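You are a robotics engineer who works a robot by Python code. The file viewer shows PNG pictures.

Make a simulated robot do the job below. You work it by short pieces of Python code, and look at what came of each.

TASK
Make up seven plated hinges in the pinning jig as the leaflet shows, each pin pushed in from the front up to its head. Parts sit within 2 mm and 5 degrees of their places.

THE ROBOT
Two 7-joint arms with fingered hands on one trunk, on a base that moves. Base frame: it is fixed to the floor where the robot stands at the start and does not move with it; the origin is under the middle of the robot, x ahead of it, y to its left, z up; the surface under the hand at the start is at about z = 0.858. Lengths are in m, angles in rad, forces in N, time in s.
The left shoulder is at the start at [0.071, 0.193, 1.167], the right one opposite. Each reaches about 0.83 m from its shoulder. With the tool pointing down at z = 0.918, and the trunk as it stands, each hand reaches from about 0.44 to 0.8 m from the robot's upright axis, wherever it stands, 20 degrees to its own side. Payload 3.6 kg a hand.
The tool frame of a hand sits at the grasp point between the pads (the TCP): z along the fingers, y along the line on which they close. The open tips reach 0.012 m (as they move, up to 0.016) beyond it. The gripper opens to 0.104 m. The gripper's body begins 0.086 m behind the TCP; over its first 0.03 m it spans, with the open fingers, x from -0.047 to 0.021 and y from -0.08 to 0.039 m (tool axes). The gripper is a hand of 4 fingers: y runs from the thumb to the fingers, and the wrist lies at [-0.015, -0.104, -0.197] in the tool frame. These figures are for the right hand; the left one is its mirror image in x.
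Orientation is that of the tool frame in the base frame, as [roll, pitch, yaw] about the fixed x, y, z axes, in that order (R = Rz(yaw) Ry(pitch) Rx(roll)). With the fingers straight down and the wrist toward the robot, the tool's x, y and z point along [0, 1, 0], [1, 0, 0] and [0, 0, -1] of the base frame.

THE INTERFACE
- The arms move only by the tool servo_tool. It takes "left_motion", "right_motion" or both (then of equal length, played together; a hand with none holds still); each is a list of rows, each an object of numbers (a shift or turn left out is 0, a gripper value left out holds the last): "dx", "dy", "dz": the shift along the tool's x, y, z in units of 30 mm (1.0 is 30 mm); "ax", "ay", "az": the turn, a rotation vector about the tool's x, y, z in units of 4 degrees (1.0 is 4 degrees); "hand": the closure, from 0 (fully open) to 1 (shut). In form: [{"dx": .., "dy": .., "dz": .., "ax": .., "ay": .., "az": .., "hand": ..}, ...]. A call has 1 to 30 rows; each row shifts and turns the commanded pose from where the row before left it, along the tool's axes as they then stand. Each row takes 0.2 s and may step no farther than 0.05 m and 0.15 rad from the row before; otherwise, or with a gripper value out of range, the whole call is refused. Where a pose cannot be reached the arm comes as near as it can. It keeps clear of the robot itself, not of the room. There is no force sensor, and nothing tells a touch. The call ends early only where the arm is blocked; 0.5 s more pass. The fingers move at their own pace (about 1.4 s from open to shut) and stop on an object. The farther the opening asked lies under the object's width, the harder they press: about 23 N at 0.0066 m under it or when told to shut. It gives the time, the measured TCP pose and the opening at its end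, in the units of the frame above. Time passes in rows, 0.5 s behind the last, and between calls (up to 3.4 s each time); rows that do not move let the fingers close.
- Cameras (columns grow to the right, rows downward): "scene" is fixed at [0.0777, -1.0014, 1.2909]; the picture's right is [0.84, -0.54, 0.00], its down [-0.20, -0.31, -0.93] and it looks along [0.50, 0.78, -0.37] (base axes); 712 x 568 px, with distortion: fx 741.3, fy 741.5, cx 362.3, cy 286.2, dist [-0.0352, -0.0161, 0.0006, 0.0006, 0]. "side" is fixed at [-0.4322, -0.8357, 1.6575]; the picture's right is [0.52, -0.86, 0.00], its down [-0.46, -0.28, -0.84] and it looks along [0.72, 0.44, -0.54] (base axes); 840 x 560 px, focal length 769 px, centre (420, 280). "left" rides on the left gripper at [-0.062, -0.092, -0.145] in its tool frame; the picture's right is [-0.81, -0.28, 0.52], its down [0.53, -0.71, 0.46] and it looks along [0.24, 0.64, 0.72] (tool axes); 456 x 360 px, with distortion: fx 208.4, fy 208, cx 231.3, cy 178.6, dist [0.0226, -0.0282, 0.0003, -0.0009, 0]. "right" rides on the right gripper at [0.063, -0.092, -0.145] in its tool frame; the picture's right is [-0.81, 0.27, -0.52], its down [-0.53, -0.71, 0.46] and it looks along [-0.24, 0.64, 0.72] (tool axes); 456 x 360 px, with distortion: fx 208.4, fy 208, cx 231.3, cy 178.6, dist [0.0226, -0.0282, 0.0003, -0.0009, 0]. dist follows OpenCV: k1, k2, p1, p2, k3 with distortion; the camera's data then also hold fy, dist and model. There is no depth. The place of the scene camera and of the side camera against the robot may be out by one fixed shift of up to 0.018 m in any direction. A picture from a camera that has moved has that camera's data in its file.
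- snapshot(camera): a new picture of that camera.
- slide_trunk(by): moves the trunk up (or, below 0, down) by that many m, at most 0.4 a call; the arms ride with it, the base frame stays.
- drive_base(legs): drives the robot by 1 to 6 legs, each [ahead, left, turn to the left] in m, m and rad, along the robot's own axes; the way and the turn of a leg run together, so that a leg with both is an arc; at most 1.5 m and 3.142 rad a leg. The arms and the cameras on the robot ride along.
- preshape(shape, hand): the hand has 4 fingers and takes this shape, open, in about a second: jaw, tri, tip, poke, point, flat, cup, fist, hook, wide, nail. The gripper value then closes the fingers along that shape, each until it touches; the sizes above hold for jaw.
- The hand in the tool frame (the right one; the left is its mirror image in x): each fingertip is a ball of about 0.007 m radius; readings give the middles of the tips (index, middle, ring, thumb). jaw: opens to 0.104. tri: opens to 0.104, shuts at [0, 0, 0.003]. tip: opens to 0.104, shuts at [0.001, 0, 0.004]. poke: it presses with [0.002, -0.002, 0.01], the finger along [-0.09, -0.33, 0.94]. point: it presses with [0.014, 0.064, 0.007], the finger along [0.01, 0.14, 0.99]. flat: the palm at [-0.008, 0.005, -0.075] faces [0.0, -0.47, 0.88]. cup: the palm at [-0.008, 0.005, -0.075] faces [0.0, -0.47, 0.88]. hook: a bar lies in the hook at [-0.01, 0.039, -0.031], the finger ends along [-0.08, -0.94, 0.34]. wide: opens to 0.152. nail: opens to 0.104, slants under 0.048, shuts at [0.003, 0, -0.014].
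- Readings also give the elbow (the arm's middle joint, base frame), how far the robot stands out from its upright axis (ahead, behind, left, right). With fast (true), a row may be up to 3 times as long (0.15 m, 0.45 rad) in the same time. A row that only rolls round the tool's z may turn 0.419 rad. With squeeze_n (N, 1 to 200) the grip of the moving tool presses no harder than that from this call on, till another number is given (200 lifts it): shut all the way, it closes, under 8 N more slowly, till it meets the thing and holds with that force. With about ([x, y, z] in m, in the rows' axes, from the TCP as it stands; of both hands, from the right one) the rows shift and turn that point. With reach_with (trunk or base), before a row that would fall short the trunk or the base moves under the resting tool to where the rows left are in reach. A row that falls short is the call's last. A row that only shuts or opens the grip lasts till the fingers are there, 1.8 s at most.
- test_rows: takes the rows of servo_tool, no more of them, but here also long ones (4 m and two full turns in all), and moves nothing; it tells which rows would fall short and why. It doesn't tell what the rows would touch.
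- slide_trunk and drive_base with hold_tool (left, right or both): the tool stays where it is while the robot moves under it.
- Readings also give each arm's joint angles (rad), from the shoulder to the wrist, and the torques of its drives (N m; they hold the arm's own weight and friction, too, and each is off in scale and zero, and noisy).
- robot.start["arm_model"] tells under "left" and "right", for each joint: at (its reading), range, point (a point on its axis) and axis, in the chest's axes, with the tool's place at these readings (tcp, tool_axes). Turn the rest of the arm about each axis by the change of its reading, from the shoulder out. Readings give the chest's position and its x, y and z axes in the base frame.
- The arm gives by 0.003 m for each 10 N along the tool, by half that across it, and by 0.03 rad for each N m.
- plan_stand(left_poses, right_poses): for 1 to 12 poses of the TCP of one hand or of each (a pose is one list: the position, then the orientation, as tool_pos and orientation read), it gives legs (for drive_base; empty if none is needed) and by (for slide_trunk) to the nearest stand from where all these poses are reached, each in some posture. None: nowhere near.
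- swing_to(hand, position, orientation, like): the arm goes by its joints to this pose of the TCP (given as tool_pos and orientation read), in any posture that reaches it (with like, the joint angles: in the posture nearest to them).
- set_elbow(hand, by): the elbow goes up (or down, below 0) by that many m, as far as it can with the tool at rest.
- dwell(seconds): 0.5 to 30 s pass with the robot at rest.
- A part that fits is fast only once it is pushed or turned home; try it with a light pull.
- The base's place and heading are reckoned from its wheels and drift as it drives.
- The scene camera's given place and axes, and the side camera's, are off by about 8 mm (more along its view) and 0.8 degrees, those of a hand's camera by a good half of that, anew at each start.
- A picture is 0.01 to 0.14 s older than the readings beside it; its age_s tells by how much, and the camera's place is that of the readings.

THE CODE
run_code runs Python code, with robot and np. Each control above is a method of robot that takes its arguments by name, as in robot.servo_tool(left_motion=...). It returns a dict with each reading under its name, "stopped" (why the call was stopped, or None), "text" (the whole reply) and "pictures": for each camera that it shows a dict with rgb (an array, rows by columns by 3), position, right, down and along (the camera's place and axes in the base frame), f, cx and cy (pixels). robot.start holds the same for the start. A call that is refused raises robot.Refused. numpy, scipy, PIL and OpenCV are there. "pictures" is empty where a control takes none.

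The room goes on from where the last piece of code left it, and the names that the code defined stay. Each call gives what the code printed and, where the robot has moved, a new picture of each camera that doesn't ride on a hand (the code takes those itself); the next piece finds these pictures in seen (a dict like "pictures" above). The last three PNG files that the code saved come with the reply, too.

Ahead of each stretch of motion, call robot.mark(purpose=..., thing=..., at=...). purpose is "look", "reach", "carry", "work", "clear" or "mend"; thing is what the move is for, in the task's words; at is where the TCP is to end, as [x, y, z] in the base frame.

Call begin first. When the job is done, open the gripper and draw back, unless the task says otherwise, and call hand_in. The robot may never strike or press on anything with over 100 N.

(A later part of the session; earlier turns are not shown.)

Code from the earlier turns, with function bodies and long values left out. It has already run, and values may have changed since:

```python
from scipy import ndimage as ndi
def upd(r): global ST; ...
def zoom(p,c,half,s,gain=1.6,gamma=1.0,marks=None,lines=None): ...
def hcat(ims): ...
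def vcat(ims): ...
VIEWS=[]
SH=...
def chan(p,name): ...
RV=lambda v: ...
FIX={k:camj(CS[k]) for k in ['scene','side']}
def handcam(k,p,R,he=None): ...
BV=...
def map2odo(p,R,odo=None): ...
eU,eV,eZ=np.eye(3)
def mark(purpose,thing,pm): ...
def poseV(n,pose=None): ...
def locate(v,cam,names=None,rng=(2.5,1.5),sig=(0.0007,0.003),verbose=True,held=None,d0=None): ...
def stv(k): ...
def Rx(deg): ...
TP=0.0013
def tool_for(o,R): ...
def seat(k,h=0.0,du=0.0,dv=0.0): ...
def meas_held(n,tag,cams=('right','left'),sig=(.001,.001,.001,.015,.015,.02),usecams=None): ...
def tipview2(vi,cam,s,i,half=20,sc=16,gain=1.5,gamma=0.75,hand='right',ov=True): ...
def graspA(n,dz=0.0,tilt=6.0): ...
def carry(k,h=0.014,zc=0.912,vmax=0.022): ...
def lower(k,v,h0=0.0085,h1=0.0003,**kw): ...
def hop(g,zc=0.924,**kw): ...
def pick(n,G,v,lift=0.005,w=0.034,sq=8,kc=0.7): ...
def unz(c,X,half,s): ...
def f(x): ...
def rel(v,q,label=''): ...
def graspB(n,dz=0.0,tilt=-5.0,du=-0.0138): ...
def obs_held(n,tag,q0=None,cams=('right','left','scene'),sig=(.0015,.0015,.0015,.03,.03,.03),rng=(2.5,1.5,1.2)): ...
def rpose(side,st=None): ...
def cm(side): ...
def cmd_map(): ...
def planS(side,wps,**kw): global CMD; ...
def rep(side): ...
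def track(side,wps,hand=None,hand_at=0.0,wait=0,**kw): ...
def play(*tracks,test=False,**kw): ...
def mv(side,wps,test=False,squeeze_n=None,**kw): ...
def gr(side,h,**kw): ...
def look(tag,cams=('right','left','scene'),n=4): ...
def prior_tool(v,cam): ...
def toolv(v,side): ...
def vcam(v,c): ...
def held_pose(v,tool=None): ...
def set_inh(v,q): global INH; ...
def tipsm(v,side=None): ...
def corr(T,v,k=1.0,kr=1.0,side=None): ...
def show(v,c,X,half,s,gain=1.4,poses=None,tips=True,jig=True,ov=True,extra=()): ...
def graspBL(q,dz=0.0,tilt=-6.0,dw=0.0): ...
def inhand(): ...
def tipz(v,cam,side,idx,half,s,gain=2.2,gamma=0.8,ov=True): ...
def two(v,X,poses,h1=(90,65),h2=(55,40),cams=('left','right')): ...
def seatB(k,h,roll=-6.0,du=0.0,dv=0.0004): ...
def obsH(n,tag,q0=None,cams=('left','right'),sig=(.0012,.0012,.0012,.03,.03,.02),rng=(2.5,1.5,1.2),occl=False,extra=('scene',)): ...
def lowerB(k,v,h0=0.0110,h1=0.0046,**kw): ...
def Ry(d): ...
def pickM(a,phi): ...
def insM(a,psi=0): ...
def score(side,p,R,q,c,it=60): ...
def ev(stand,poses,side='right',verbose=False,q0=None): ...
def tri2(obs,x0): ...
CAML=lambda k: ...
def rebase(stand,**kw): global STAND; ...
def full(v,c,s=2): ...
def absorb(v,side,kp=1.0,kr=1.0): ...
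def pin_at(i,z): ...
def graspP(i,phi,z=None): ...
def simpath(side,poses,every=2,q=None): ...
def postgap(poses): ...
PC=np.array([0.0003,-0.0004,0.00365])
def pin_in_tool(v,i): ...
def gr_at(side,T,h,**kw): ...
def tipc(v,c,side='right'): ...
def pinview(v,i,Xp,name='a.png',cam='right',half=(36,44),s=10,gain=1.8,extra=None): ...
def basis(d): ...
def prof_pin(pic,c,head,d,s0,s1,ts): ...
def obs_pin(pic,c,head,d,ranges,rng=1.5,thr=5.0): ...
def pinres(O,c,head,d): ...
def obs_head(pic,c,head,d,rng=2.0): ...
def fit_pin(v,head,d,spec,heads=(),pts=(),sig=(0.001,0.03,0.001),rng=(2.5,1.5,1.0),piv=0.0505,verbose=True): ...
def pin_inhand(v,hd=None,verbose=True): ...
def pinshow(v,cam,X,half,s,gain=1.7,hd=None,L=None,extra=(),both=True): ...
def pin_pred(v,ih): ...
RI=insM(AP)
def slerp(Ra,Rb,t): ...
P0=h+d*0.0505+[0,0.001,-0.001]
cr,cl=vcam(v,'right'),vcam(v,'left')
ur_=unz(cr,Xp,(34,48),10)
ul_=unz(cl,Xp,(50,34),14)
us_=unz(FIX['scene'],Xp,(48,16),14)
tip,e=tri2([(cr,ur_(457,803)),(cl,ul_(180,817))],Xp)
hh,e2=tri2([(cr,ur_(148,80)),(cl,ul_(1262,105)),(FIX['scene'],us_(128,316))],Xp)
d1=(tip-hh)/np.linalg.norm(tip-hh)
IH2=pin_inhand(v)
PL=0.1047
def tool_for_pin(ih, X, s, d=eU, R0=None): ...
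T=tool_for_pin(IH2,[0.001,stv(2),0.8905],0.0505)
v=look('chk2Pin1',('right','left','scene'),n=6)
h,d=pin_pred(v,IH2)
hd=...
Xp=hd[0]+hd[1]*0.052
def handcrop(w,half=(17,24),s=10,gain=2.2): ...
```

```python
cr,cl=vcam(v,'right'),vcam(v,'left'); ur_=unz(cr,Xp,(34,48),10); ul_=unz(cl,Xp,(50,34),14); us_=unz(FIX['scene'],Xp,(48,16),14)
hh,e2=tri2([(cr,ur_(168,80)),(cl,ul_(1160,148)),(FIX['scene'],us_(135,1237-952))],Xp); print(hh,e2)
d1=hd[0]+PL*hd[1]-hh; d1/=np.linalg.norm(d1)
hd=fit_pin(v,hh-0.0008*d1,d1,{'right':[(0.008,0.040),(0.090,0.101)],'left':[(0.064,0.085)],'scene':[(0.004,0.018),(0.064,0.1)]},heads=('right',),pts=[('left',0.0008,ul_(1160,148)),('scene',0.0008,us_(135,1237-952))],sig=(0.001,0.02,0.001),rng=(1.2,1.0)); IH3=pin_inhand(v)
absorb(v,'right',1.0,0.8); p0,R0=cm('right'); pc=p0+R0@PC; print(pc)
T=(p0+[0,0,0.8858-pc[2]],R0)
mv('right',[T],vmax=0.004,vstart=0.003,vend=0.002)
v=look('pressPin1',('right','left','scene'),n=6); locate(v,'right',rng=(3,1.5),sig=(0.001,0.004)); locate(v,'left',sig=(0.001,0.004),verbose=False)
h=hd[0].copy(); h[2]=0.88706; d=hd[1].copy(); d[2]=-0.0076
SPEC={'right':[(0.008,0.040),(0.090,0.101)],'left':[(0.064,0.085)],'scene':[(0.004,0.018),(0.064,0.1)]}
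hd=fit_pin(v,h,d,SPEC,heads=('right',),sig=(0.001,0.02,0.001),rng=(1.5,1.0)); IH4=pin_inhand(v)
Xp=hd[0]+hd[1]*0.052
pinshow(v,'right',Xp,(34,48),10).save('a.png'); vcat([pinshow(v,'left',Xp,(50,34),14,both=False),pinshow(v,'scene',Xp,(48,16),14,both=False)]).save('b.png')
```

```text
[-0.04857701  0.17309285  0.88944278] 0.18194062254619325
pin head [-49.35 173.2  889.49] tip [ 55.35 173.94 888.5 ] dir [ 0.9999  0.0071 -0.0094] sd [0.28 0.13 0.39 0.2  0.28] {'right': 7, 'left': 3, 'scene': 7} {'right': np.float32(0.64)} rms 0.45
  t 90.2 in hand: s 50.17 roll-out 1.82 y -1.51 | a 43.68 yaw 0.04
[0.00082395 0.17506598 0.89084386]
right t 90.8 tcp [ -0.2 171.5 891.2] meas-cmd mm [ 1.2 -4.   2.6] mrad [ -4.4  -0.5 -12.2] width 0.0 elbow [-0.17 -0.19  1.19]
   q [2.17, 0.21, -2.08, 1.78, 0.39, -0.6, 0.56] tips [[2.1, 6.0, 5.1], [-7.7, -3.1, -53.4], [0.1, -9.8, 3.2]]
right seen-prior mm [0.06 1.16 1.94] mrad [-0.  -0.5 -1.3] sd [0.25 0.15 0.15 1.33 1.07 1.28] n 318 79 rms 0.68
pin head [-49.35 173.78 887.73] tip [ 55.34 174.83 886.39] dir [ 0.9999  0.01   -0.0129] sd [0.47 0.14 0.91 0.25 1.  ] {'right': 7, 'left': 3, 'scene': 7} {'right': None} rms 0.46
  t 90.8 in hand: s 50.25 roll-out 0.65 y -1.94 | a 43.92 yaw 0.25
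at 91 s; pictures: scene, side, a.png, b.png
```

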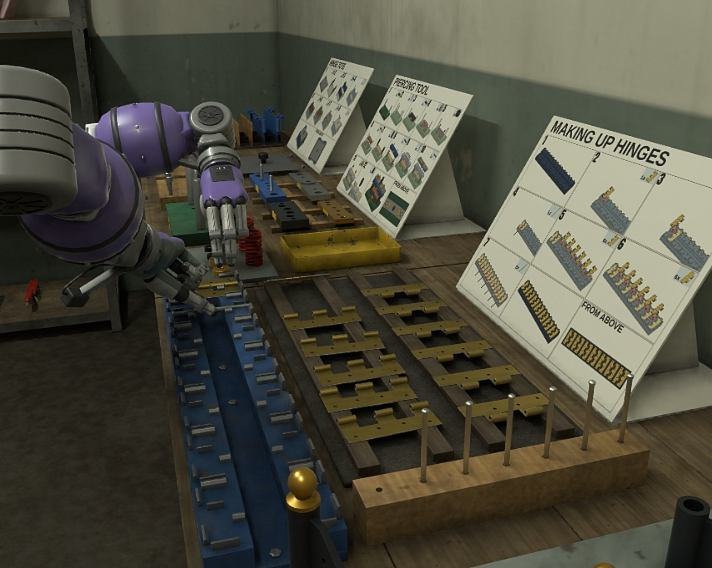

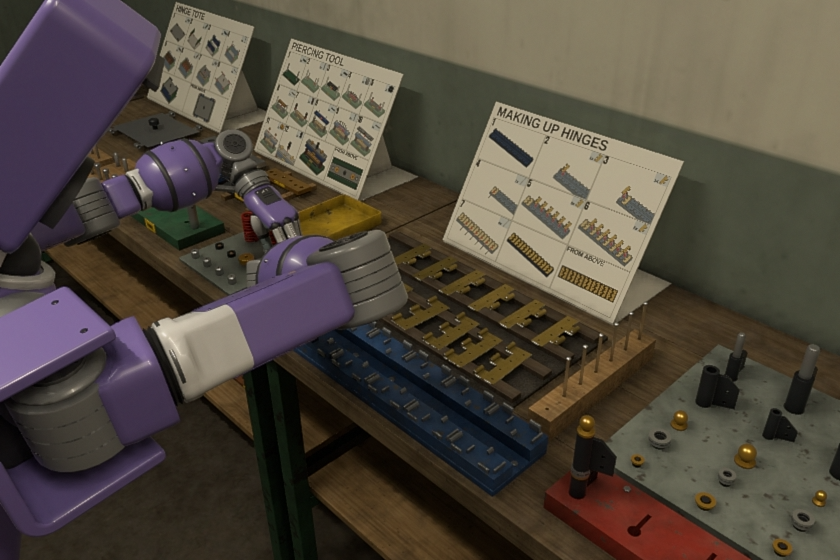

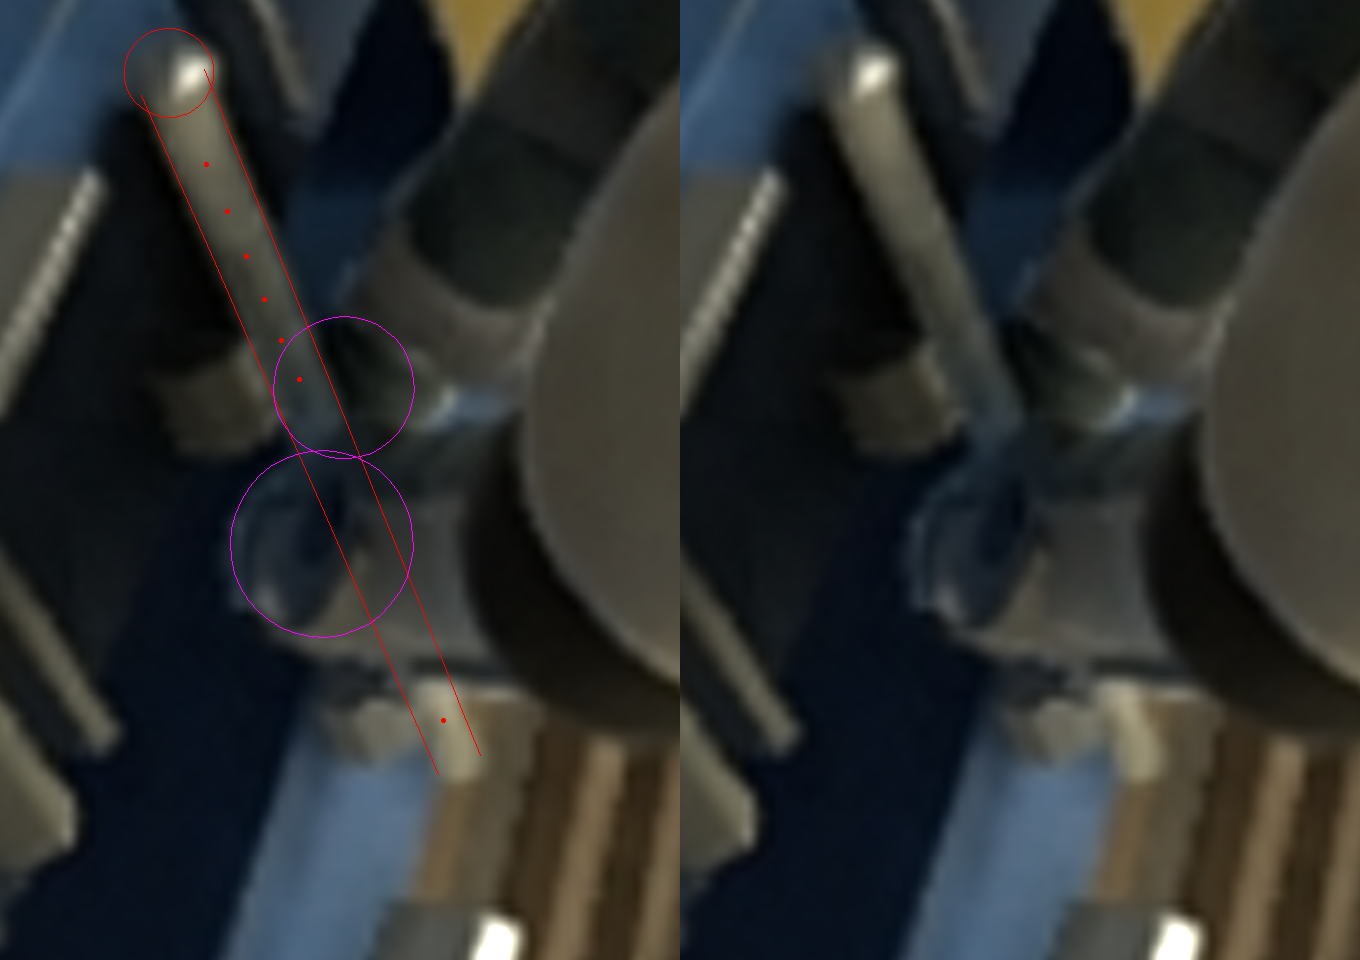

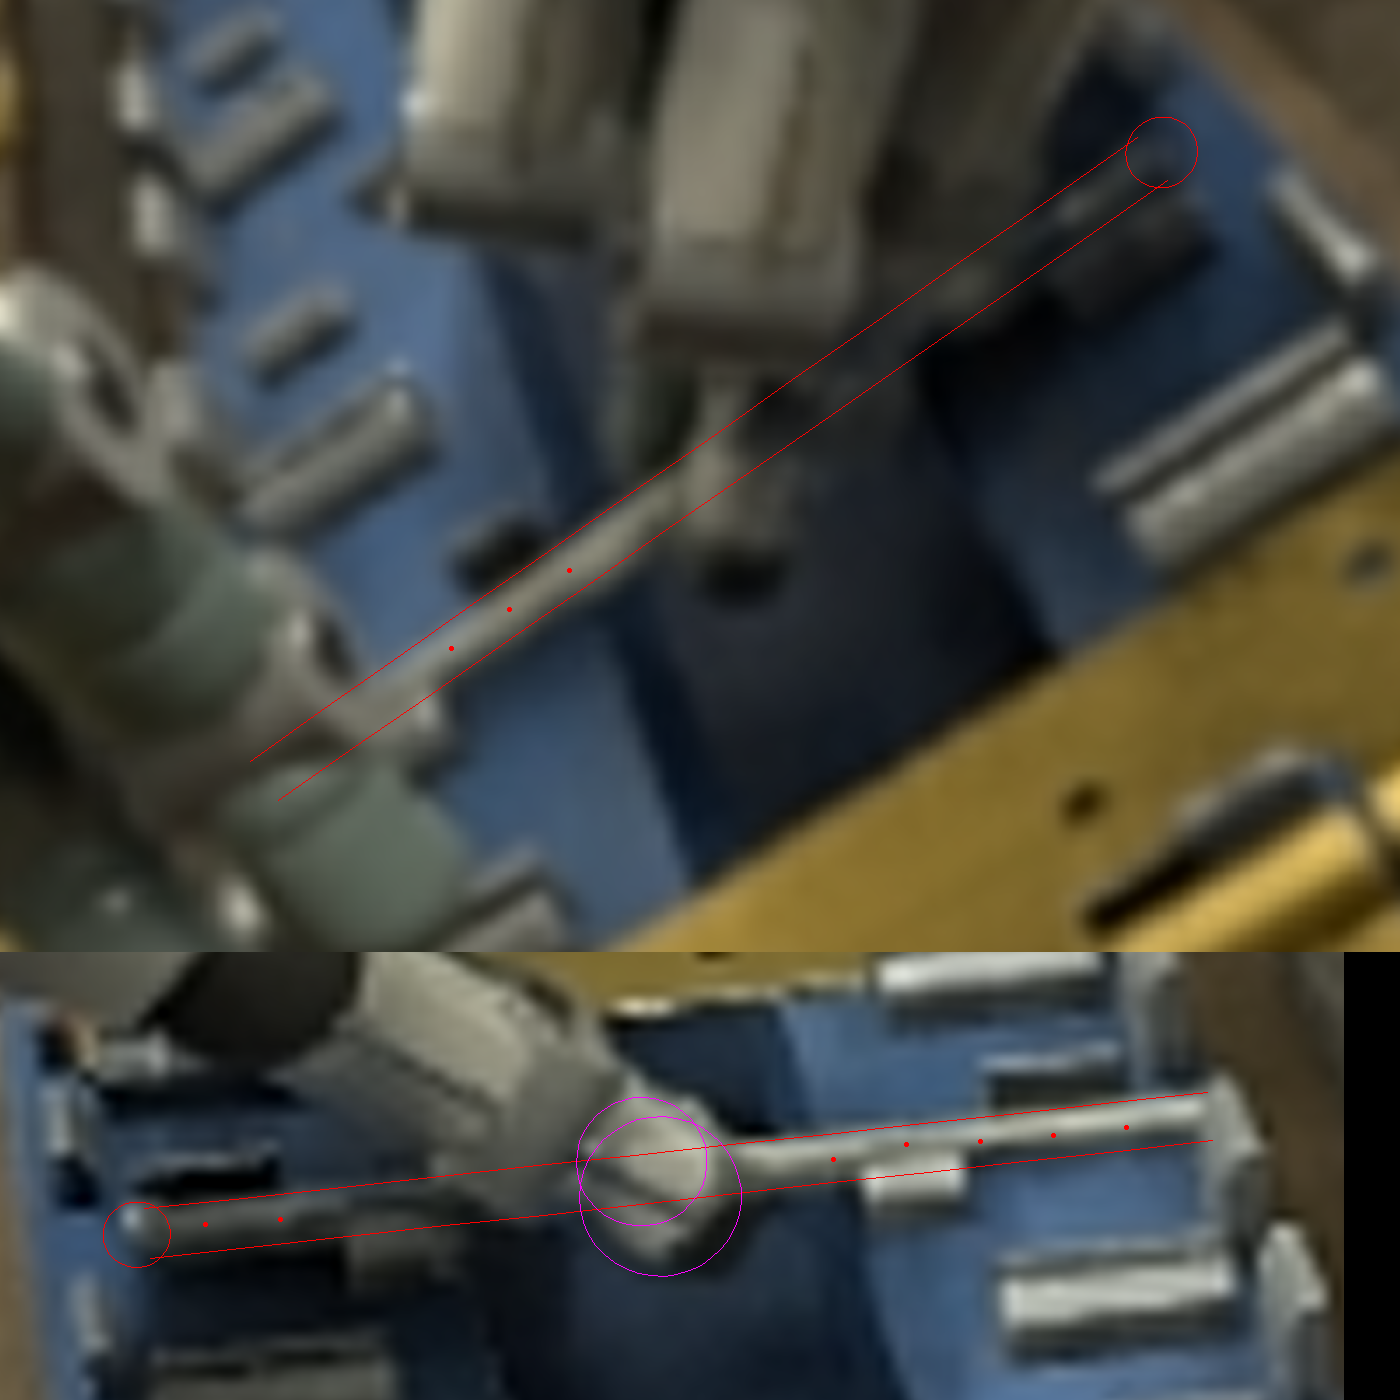

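```python
p0,R0=cm('right')
P1=map2odo(p0+[0,0,-0.0012],R0); P2=map2odo(p0+[0,0,0.004],R0); P3=map2odo(p0+[0,0,0.0125],R0)
play(('right',[P1,P1,P1,P2,P3],{}))
v=look('upPin1',('right','left','scene'),n=8); locate(v,'right',rng=(3,1.5),sig=(0.001,0.004)); locate(v,'left',sig=(0.001,0.004),verbose=False)
h,d=pin_pred(v,IH4)
SPEC={'right':[(0.008,0.040),(0.090,0.101)],'left':[(0.004,0.016),(0.064,0.087)],'scene':[(0.004,0.018),(0.064,0.1)]}
hd=fit_pin(v,h+[0,0,0.0007],d,SPEC,heads=('right',),sig=(0.001,0.02,0.001),rng=(2,1.2,1.0)); IH5=pin_inhand(v); v5=v
Xp=hd[0]+hd[1]*0.052
pinshow(v,'right',Xp,(34,48),10).save('a.png'); vcat([pinshow(v,'left',Xp,(50,34),14,both=False),pinshow(v,'scene',Xp,(48,16),14,both=False)]).save('b.png')
```

```text
right t 92.1 tcp [ -0.9 169.1 903. ] meas-cmd mm [ 0.6 -6.3  1.9] mrad [ -4.4  -0.5 -12.2] width 0.0 elbow [-0.16 -0.19  1.19]
   q [2.2, 0.22, -2.08, 1.79, 0.42, -0.6, 0.56] tips [[2.1, 6.0, 5.1], [-8.2, -2.9, -55.6], [0.6, -9.3, 2.9]]
right seen-prior mm [-0.67 -0.23  0.4 ] mrad [ 0.6  0.5 -1.5] sd [0.22 0.14 0.15 1.25 1.04 1.07] n 377 117 rms 0.77
pin head [-49.81 173.29 898.27] tip [ 54.86 174.47 896.29] dir [ 0.9998  0.0112 -0.0189] sd [0.3  0.13 0.48 0.21 0.49] {'right': 7, 'left': 5, 'scene': 7} {'right': np.float32(0.6)} rms 0.50
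  t 92.1 in hand: s 49.96 roll-out 1.37 y -0.99 | a 44.21 yaw 0.33
at 92 s; pictures: scene, side, a.png, b.png
```

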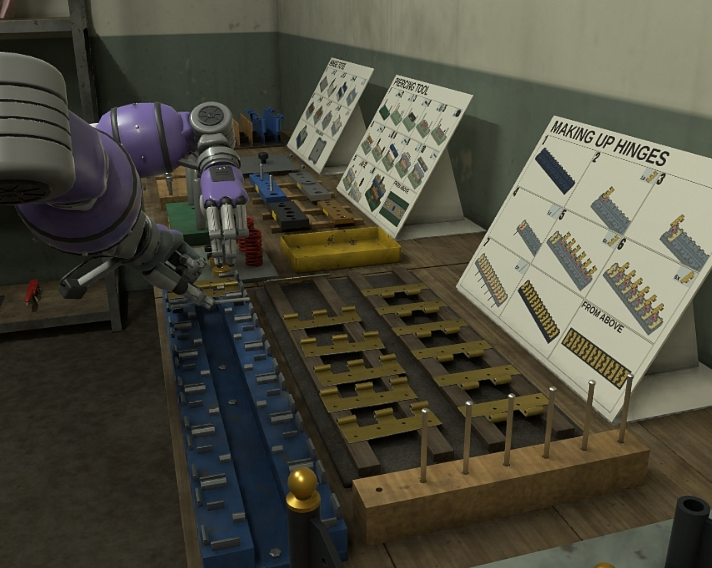

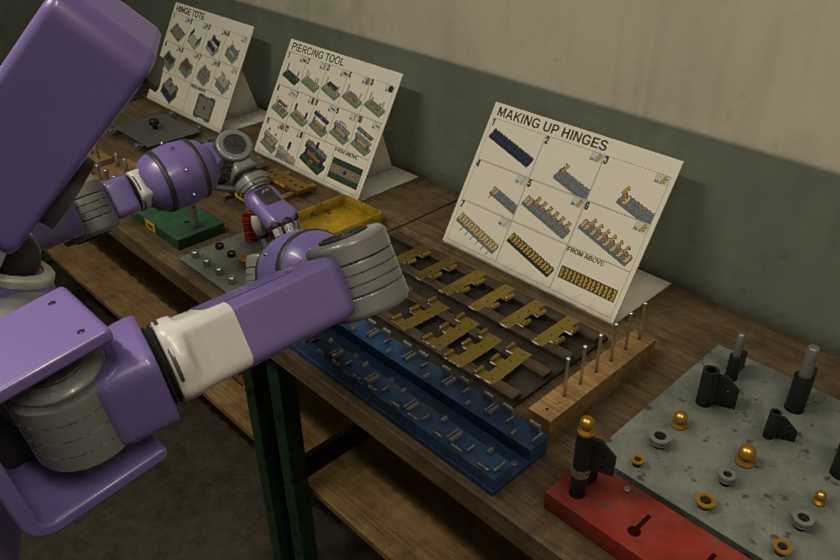

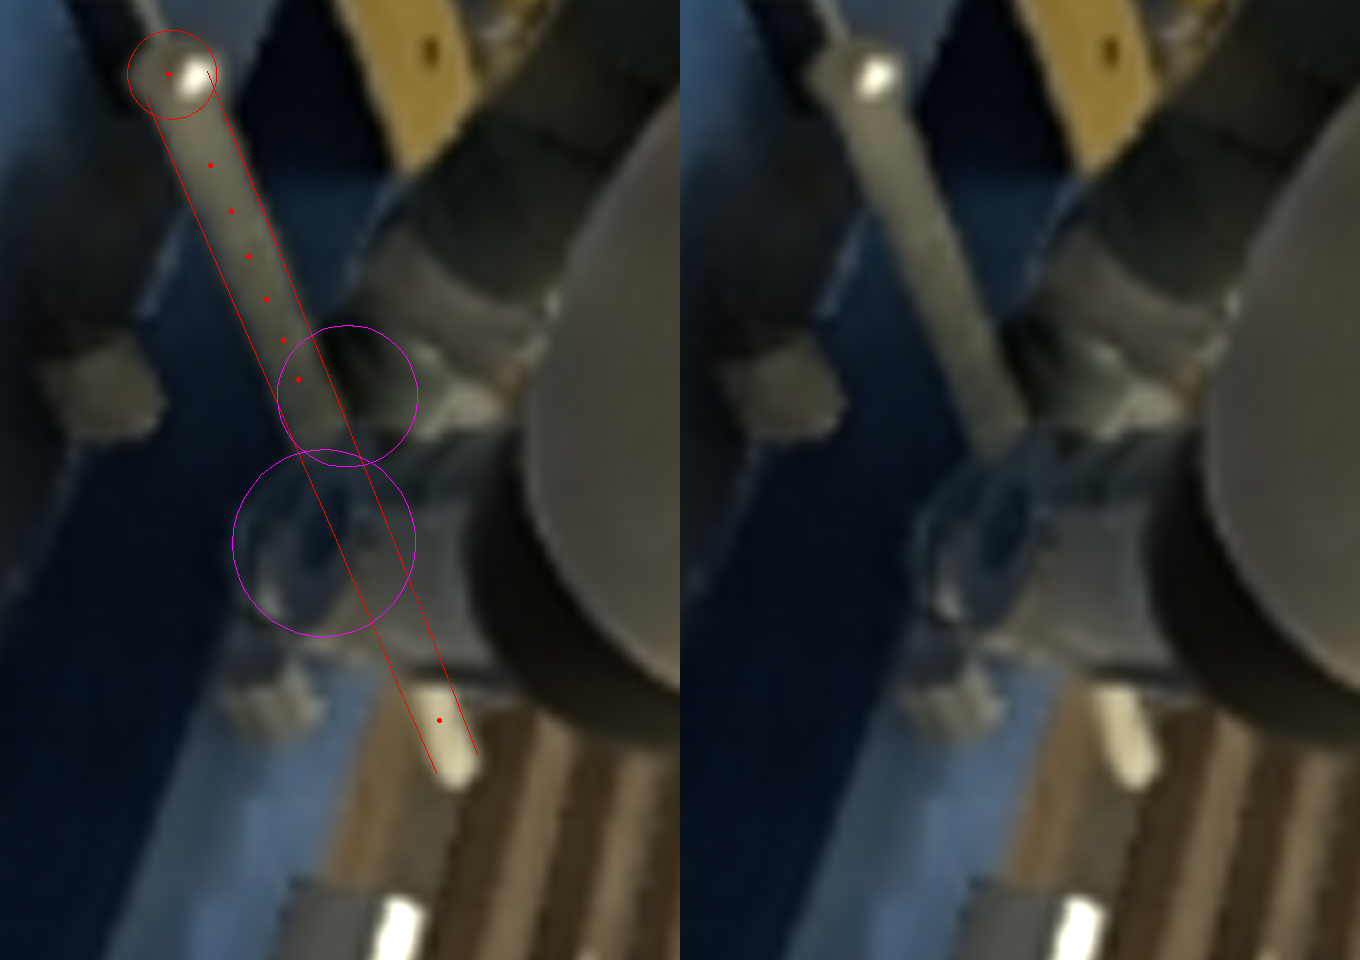

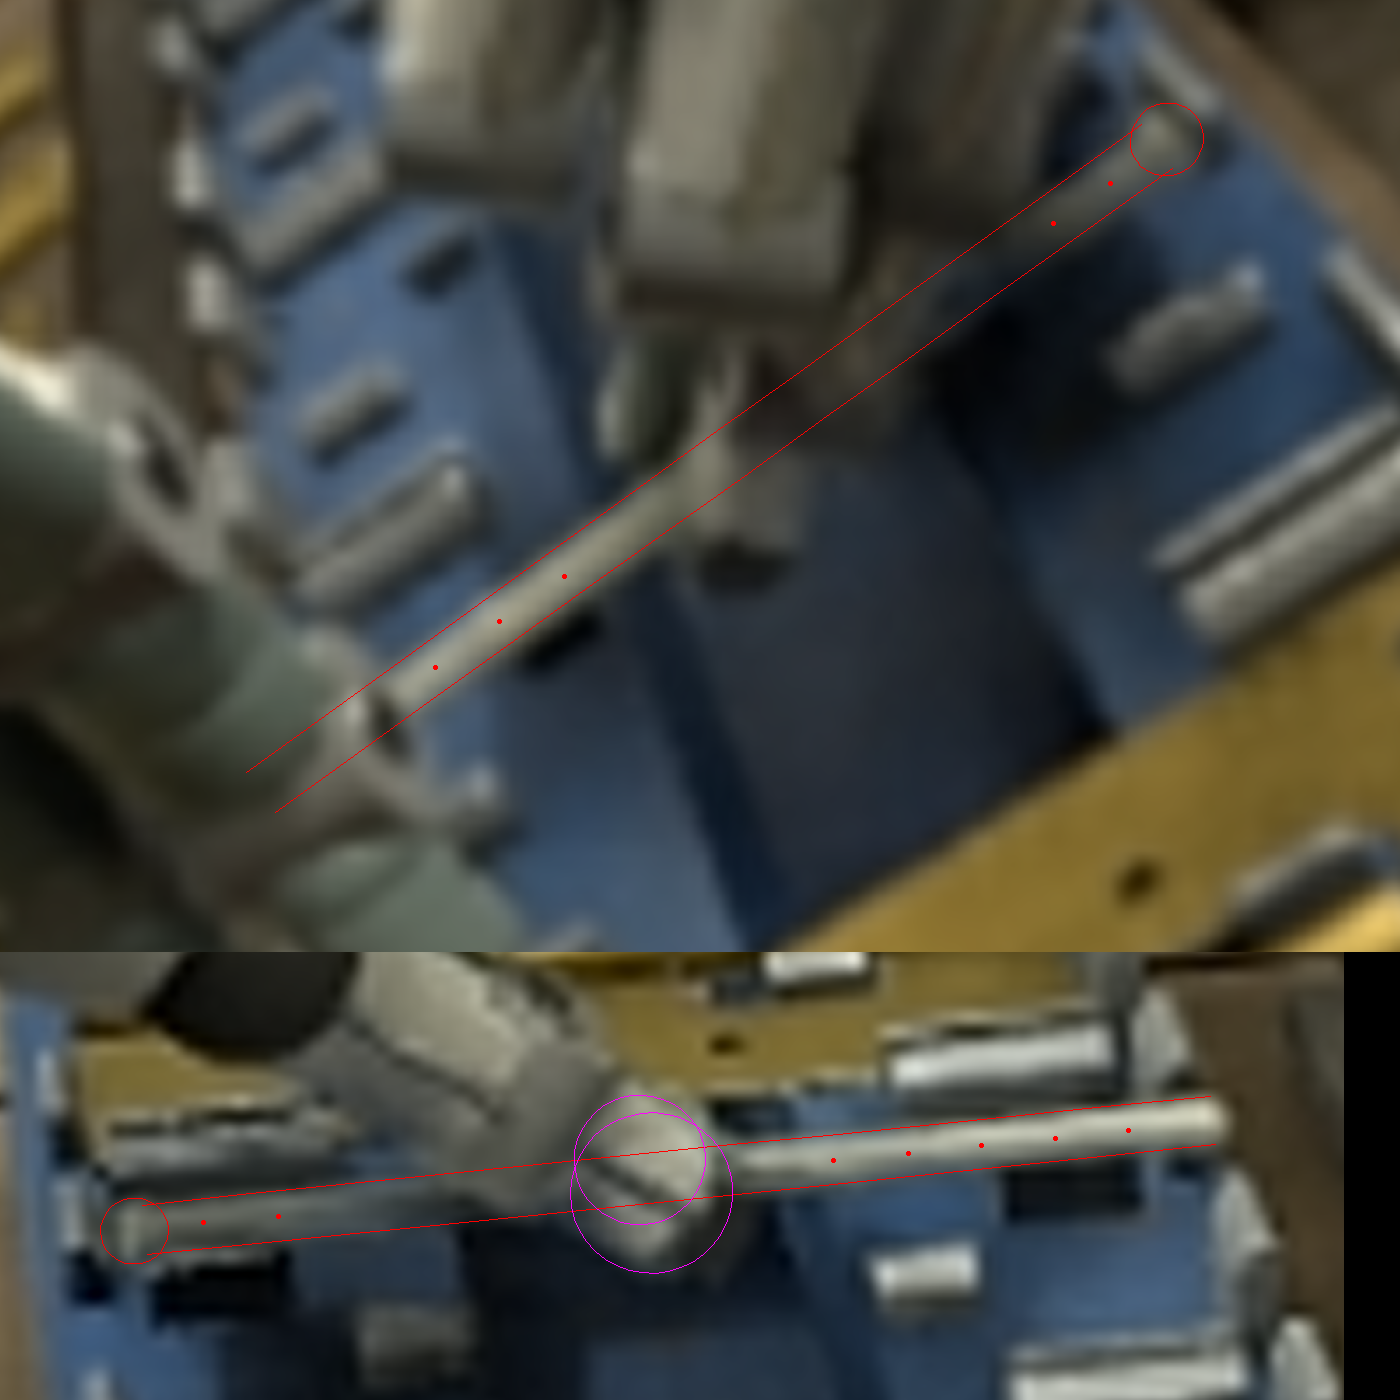

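```python
upd(robot.dwell(seconds=1.5))
v=look('dwellPin1',('right','left','scene'),n=8); locate(v,'right',rng=(3,1.5),sig=(0.001,0.004)); locate(v,'left',sig=(0.001,0.004),verbose=False)
hd=fit_pin(v,*v5['pin'],SPEC,heads=('right',),sig=(0.001,0.02,0.001),rng=(2,1.2,1.0)); IH6=pin_inhand(v); v6=v
def flowshift(a,b,c,half):
    A=chan(a,'I'); B=chan(b,'I'); x,y=int(round(c[0])),int(round(c[1])); sl=np.s_[y-half:y+half+1,x-half:x+half+1]
    gx=(ndi.sobel(A,1)+ndi.sobel(B,1))[sl].ravel()/16; gy=(ndi.sobel(A,0)+ndi.sobel(B,0))[sl].ravel()/16; M=np.c_[gx,gy,A[sl].ravel()/50]
    return -np.linalg.lstsq(M,(B-A)[sl].ravel(),rcond=None)[0][:2]
for cam in ('right','scene','left'):
    c=vcam(v,cam); print(cam,[ (s,np.round(flowshift(v5[cam],v6[cam],c.proj(hd[0]+hd[1]*s),4),2).tolist()) for s in (0.001,0.04,0.07,0.103)])
Xp=hd[0]+hd[1]*0.052
def diffim(a,b,cam,half,s):
    d={'flt':np.clip((b[cam]['flt']-a[cam]['flt'])*4+128,0,255)}; return zoom(d,vcam(b,cam).proj(Xp),half,s,1.0)
hcat([diffim(v5,v6,'right',(34,48),8),vcat([diffim(v5,v6,'scene',(48,16),9),diffim(v5,v6,'left',(48,30),9)])]).save('a.png')
tipX=hd[0]+PL*hd[1]; hcat([zoom(v['right'],vcam(v,'right').proj(tipX),(10,10),30,1.3),zoom(v['scene'],FIX['scene'].proj(tipX),(10,10),30,1.3)]).save('b.png')
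```

```text
right seen-prior mm [-0.74 -0.05  0.22] mrad [ 0.5  0.5 -1.3] sd [0.22 0.14 0.15 1.23 1.03 1.06] n 369 115 rms 0.73
pin head [-49.68 173.65 897.99] tip [ 54.99 174.74 896.04] dir [ 0.9998  0.0104 -0.0187] sd [0.32 0.13 0.53 0.21 0.55] {'right': 7, 'left': 5, 'scene': 7} {'right': np.float32(0.62)} rms 0.57
  t 93.6 in hand: s 49.76 roll-out 1.45 y -0.85 | a 44.20 yaw 0.27
right [(0.001, [0.019999999552965164, 0.009999999776482582]), (0.04, [-0.029999999329447746, -0.05000000074505806]), (0.07, [0.03999999910593033, -0.029999999329447746]), (0.103, [0.009999999776482582, -0.09000000357627869])]
scene [(0.001, [-0.14000000059604645, 0.05000000074505806]), (0.04, [-0.10000000149011612, 0.15000000596046448]), (0.07, [0.10999999940395355, 0.14000000059604645]), (0.103, [-0.07999999821186066, 0.10000000149011612])]
left [(0.001, [0.15000000596046448, -0.05000000074505806]), (0.04, [0.029999999329447746, -0.14000000059604645]), (0.07, [0.23999999463558197, 0.03999999910593033]), (0.103, [0.0, 0.029999999329447746])]
at 94 s; pictures: scene, side, a.png, b.png
```

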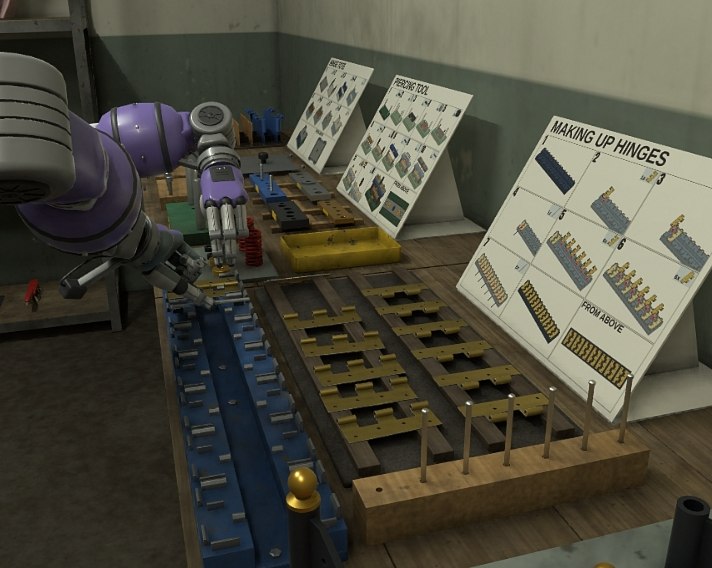

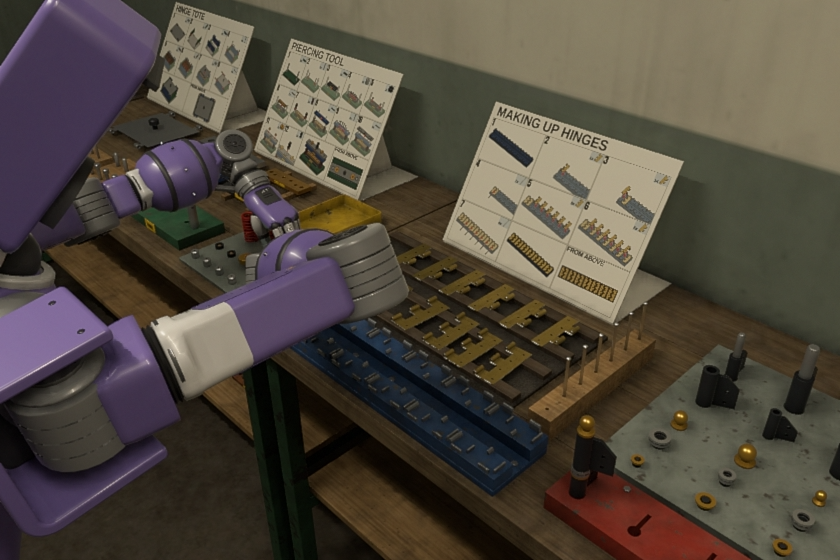

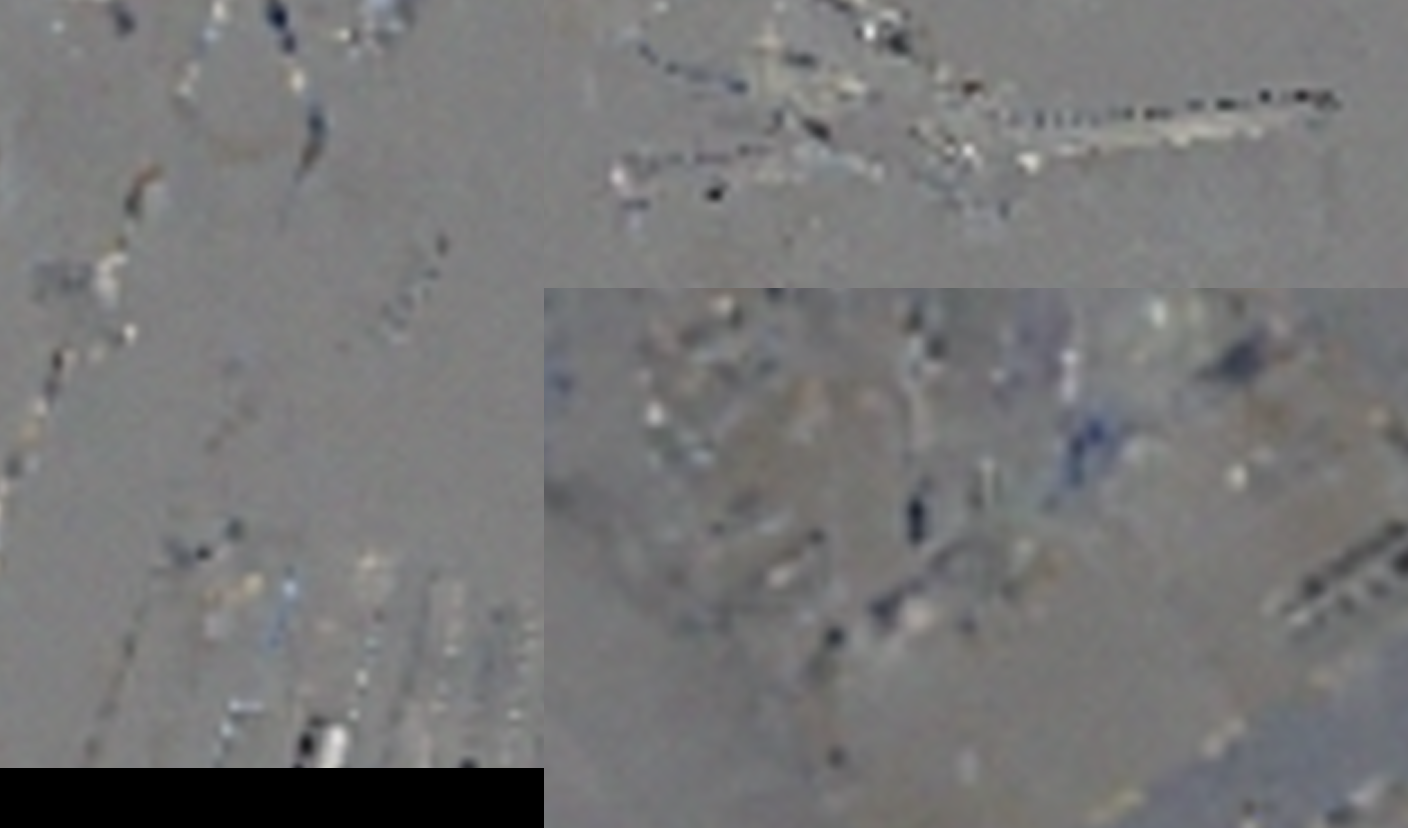

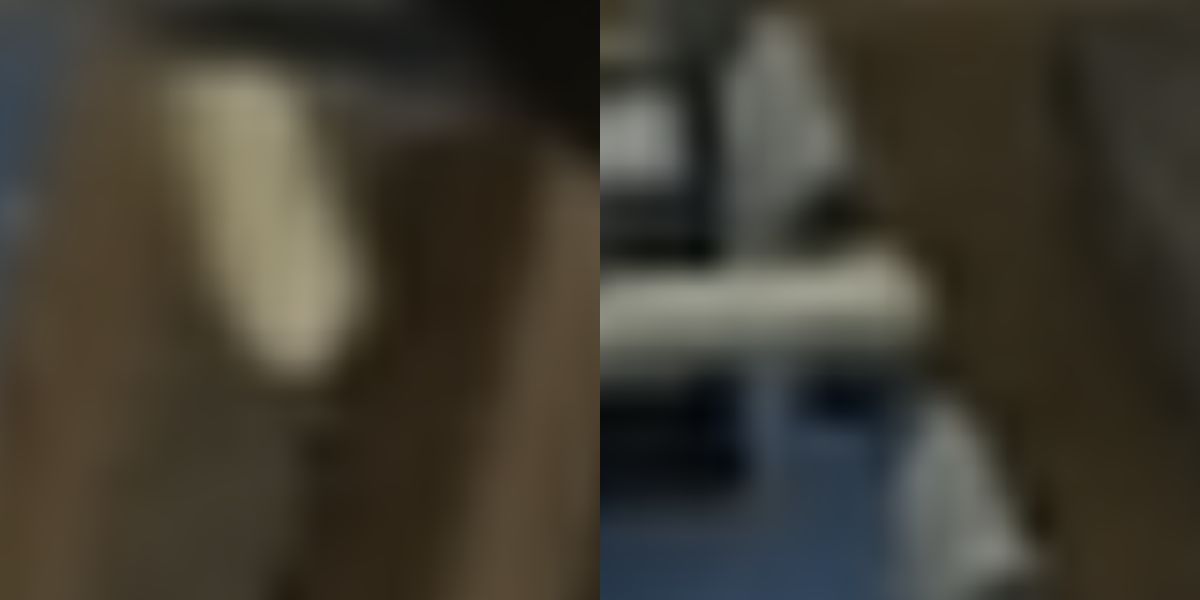

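```python
PL=0.1052
absorb(v,'right',1.0,0.8); IH=IH6
ZB=SH['zr']/1000+TP+SH['zk']/1000-0.0 if abs(SH['zk']-2.83)<0.1 else 0.88799; print(ZB,SH['zk'])
ZB=0.88799
def at_tip(ih,k,u,dv=0.0,dz=0.0,R0=None): return tool_for_pin(ih,[u,BV[k]+dv,ZB+dz],PL,R0=R0)
BV={k:stv(k) for k in range(1,8)}
p0,R0=cm('right'); T=at_tip(IH,1,-0.055); mark('carry','hinge pin',T[0])
mv('right',[(p0+[-0.006,0,0.008],R0),at_tip(IH,1,-0.067,dz=0.016),at_tip(IH,1,-0.067),T],vmax=0.03,blend=0.006,vend=0.003)
def obsP(tag,ih,spec,heads=('right',),n=8,sig=(0.0006,0.012,0.0007),rng=(1.5,1.0),cams=('right','left','scene')):
    v=look(tag,cams,n=n); locate(v,'right',rng=(3,1.5),sig=(0.001,0.004))
    if 'left' in cams: locate(v,'left',sig=(0.001,0.004),verbose=False)
    fit_pin(v,*pin_pred(v,ih),spec,heads=heads,sig=sig,rng=rng); return v,pin_inhand(v)
SPEC={'right':[(0.008,0.040),(0.090,0.101)],'left':[(0.004,0.016),(0.064,0.101)],'scene':[(0.004,0.018),(0.064,0.101)]}
v,IH=obsP('hovPin1',IH,SPEC)
def boreviews(v,k,cams=('right','left','scene'),half=(20,16),s=18,name='a.png',gain=1.6):
    X=np.array([-0.056,BV[k],ZB]); ims=[]; t=np.linspace(0,2*np.pi,40)
    for cam in cams:
        c=vcam(v,cam); ex=[(c.proj(np.c_[np.full(40,-0.051),BV[k]+r*np.cos(t),ZB+r*np.sin(t)]),(0,255,0)) for r in (0.0028,0.0041)]
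        ex+=[(c.proj(np.array([[-0.051,BV[k],ZB],[-0.08,BV[k],ZB]])),(0,255,0))]
        ims.append(pinshow(v,cam,X,half,s,gain,extra=ex))
    vcat(ims).save(name)
boreviews(v,1); h,d=v['pin']; print('tip off axis',np.round((h+PL*d-[-0.051,BV[1],ZB])*1000,2))
```

```text
0.8879820992507496 2.8251187767699615
right t 95.8 tcp [-110.3  258.7  893.4] meas-cmd mm [ 2.5 -4.3  1.1] mrad [ -0.3   0.7 -10. ] width 0.0 elbow [-0.16 -0.11  1.14]
   q [2.01, -0.02, -1.92, 1.9, 0.36, -1.04, 0.58] tips [[2.1, 6.0, 5.1], [-8.2, -2.9, -55.6], [0.6, -9.3, 2.9]]
right seen-prior mm [0.4  0.43 0.72] mrad [-0.8 -0.7  0.7] sd [0.82 0.32 0.4  3.07 2.54 3.15] n 154 24 rms 0.93
pin head [-159.8   261.95  888.57] tip [-54.6  262.16 888.39] dir [ 1.      0.0019 -0.0017] sd [0.27 0.15 0.44 0.26 0.7 ] {'right': 7, 'left': 10, 'scene': 6} {'right': None} rms 0.34
  t 95.8 in hand: s 49.75 roll-out 1.69 y -0.92 | a 44.33 yaw 0.34
tip off axis [-3.6   0.46  0.4 ]
at 96 s; pictures: scene, side, a.png
```

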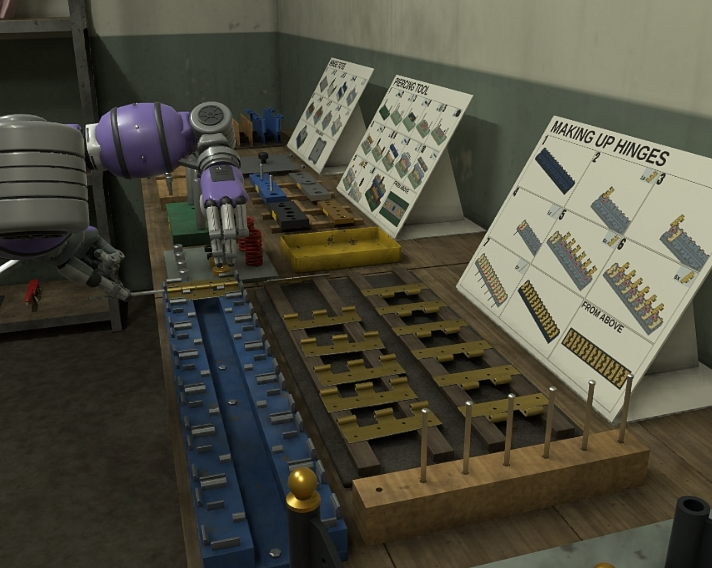

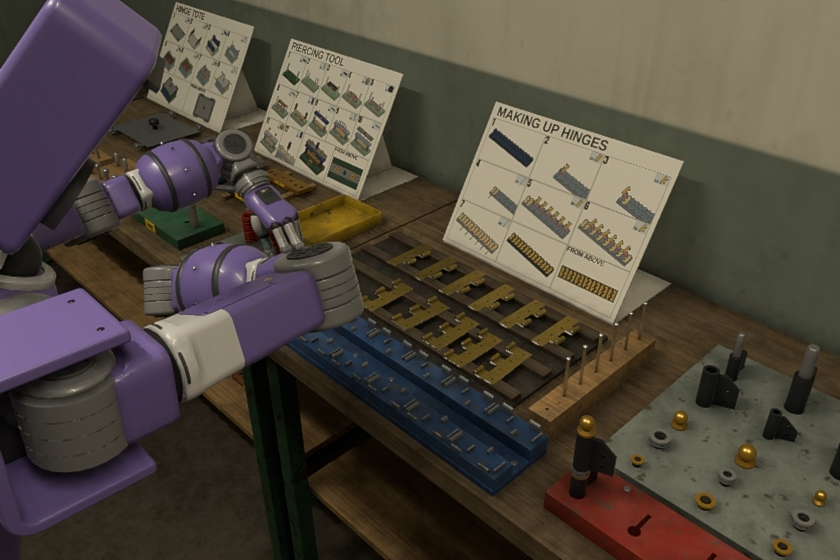

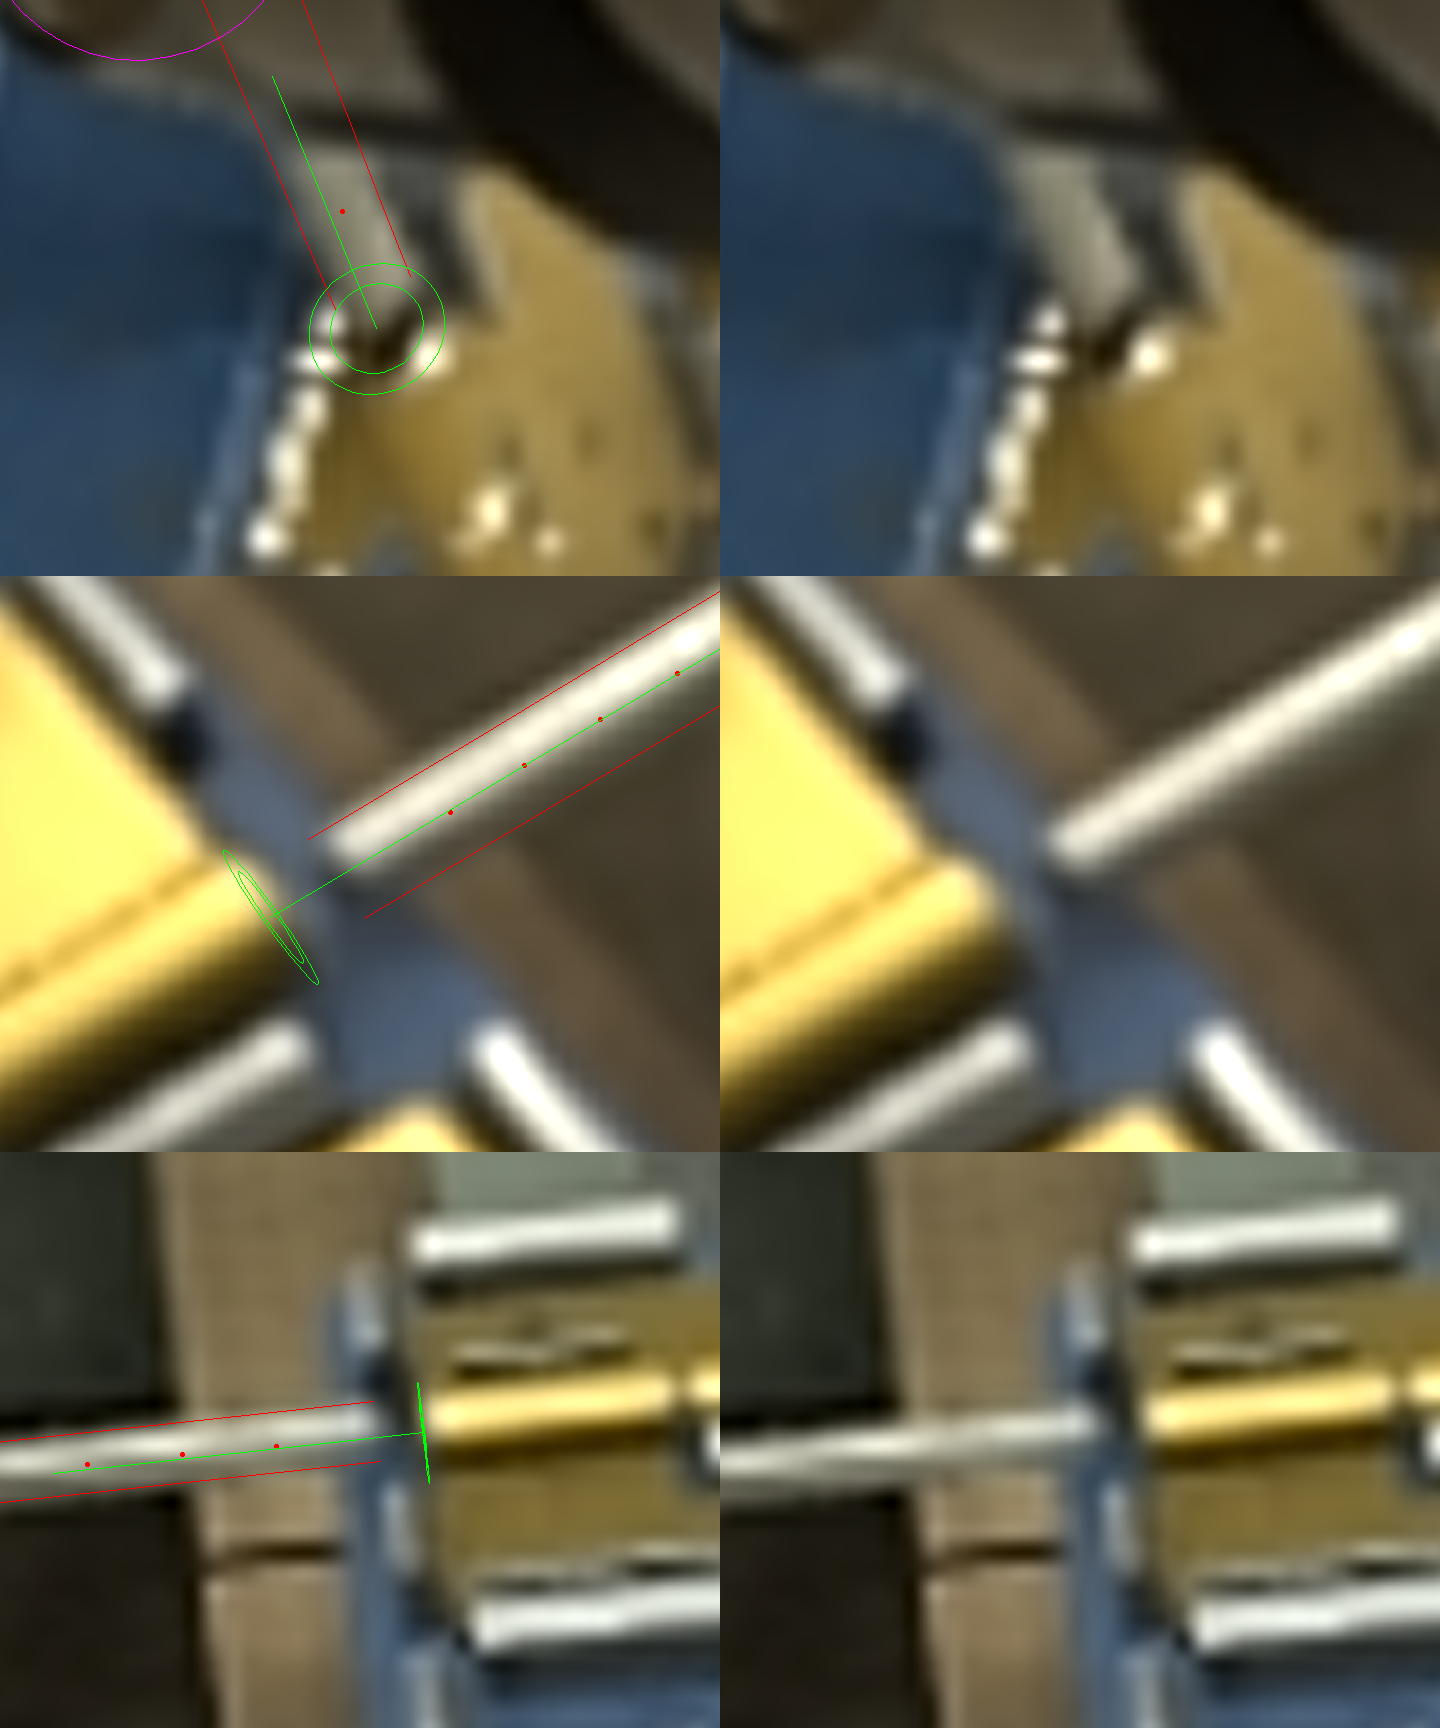

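```python
def tipoff(v,k): h,d=v['pin']; return h+PL*d-[-0.051,BV[k],ZB]
def feed(v,k,depth,kc=0.9,vmax=0.003):
    e=tipoff(v,k); p0,R0=cm('right'); lat=-kc*np.array([0,e[1],e[2]]); w=[]
    if e[0]<-0.0015: w.append((p0+lat+[min(0.0015,-e[0]-0.001),0,0],R0))
    w.append((p0+lat+[depth-e[0],0,0],R0))
    poses=[map2odo(*w[0])] if len(w)>1 else []
    a=w[0][0] if len(w)>1 else p0; n=int(np.ceil(np.linalg.norm(w[-1][0]-a)/vmax))
    poses+=[map2odo(a+(w[-1][0]-a)*(i+1)/n,R0) for i in range(n)]
    return play(('right',poses,{}))
mark('work','hinge pin',at_tip(IH,1,-0.012)[0])
feed(v,1,0.006)
SPEC2={'right':[(0.008,0.040)],'left':[(0.004,0.016),(0.064,0.092)],'scene':[(0.004,0.018),(0.064,0.092)]}
v,IHn=obsP('entPin1',IH,SPEC2,sig=(0.001,0.02,0.003),rng=(2,1.2,1.0))
boreviews(v,1,cams=('right','left')); print('tip off axis',np.round(tipoff(v,1)*1000,2))
Xp=v['pin'][0]+v['pin'][1]*0.052
pinshow(v,'right',Xp,(34,48),10).save('b.png'); vcat([pinshow(v,'left',Xp,(64,44),11,both=False),pinshow(v,'scene',Xp,(48,16),14,both=False)]).save('c.png')
```

```text
right t 96.9 tcp [-99.5 255.7 893.9] meas-cmd mm [ 3.7 -6.8  2. ] mrad [ 1.8  0.7 -9.9] width 0.0 elbow [-0.17 -0.11  1.14]
   q [2.02, -0.01, -1.92, 1.88, 0.37, -1.01, 0.57] tips [[2.1, 6.0, 5.1], [-8.2, -2.9, -55.6], [0.6, -9.3, 2.9]]
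right seen-prior mm [ 0.81 -1.01  1.01] mrad [-0.6 -0.4 -0.6] sd [0.79 0.3  0.39 2.91 2.48 3.06] n 167 21 rms 0.88
pin head [-149.78  259.97  888.45] tip [-44.58 260.58 887.92] dir [ 1.      0.0058 -0.0051] sd [0.4  0.19 0.74 0.28 0.93] {'right': 6, 'left': 7, 'scene': 4} {'right': np.float32(0.45)} rms 0.37
  t 96.9 in hand: s 49.74 roll-out 1.90 y -0.86 | a 44.51 yaw 0.64
tip off axis [ 6.42 -1.12 -0.07]
at 97 s; pictures: scene, side, a.png, b.png, c.png
```

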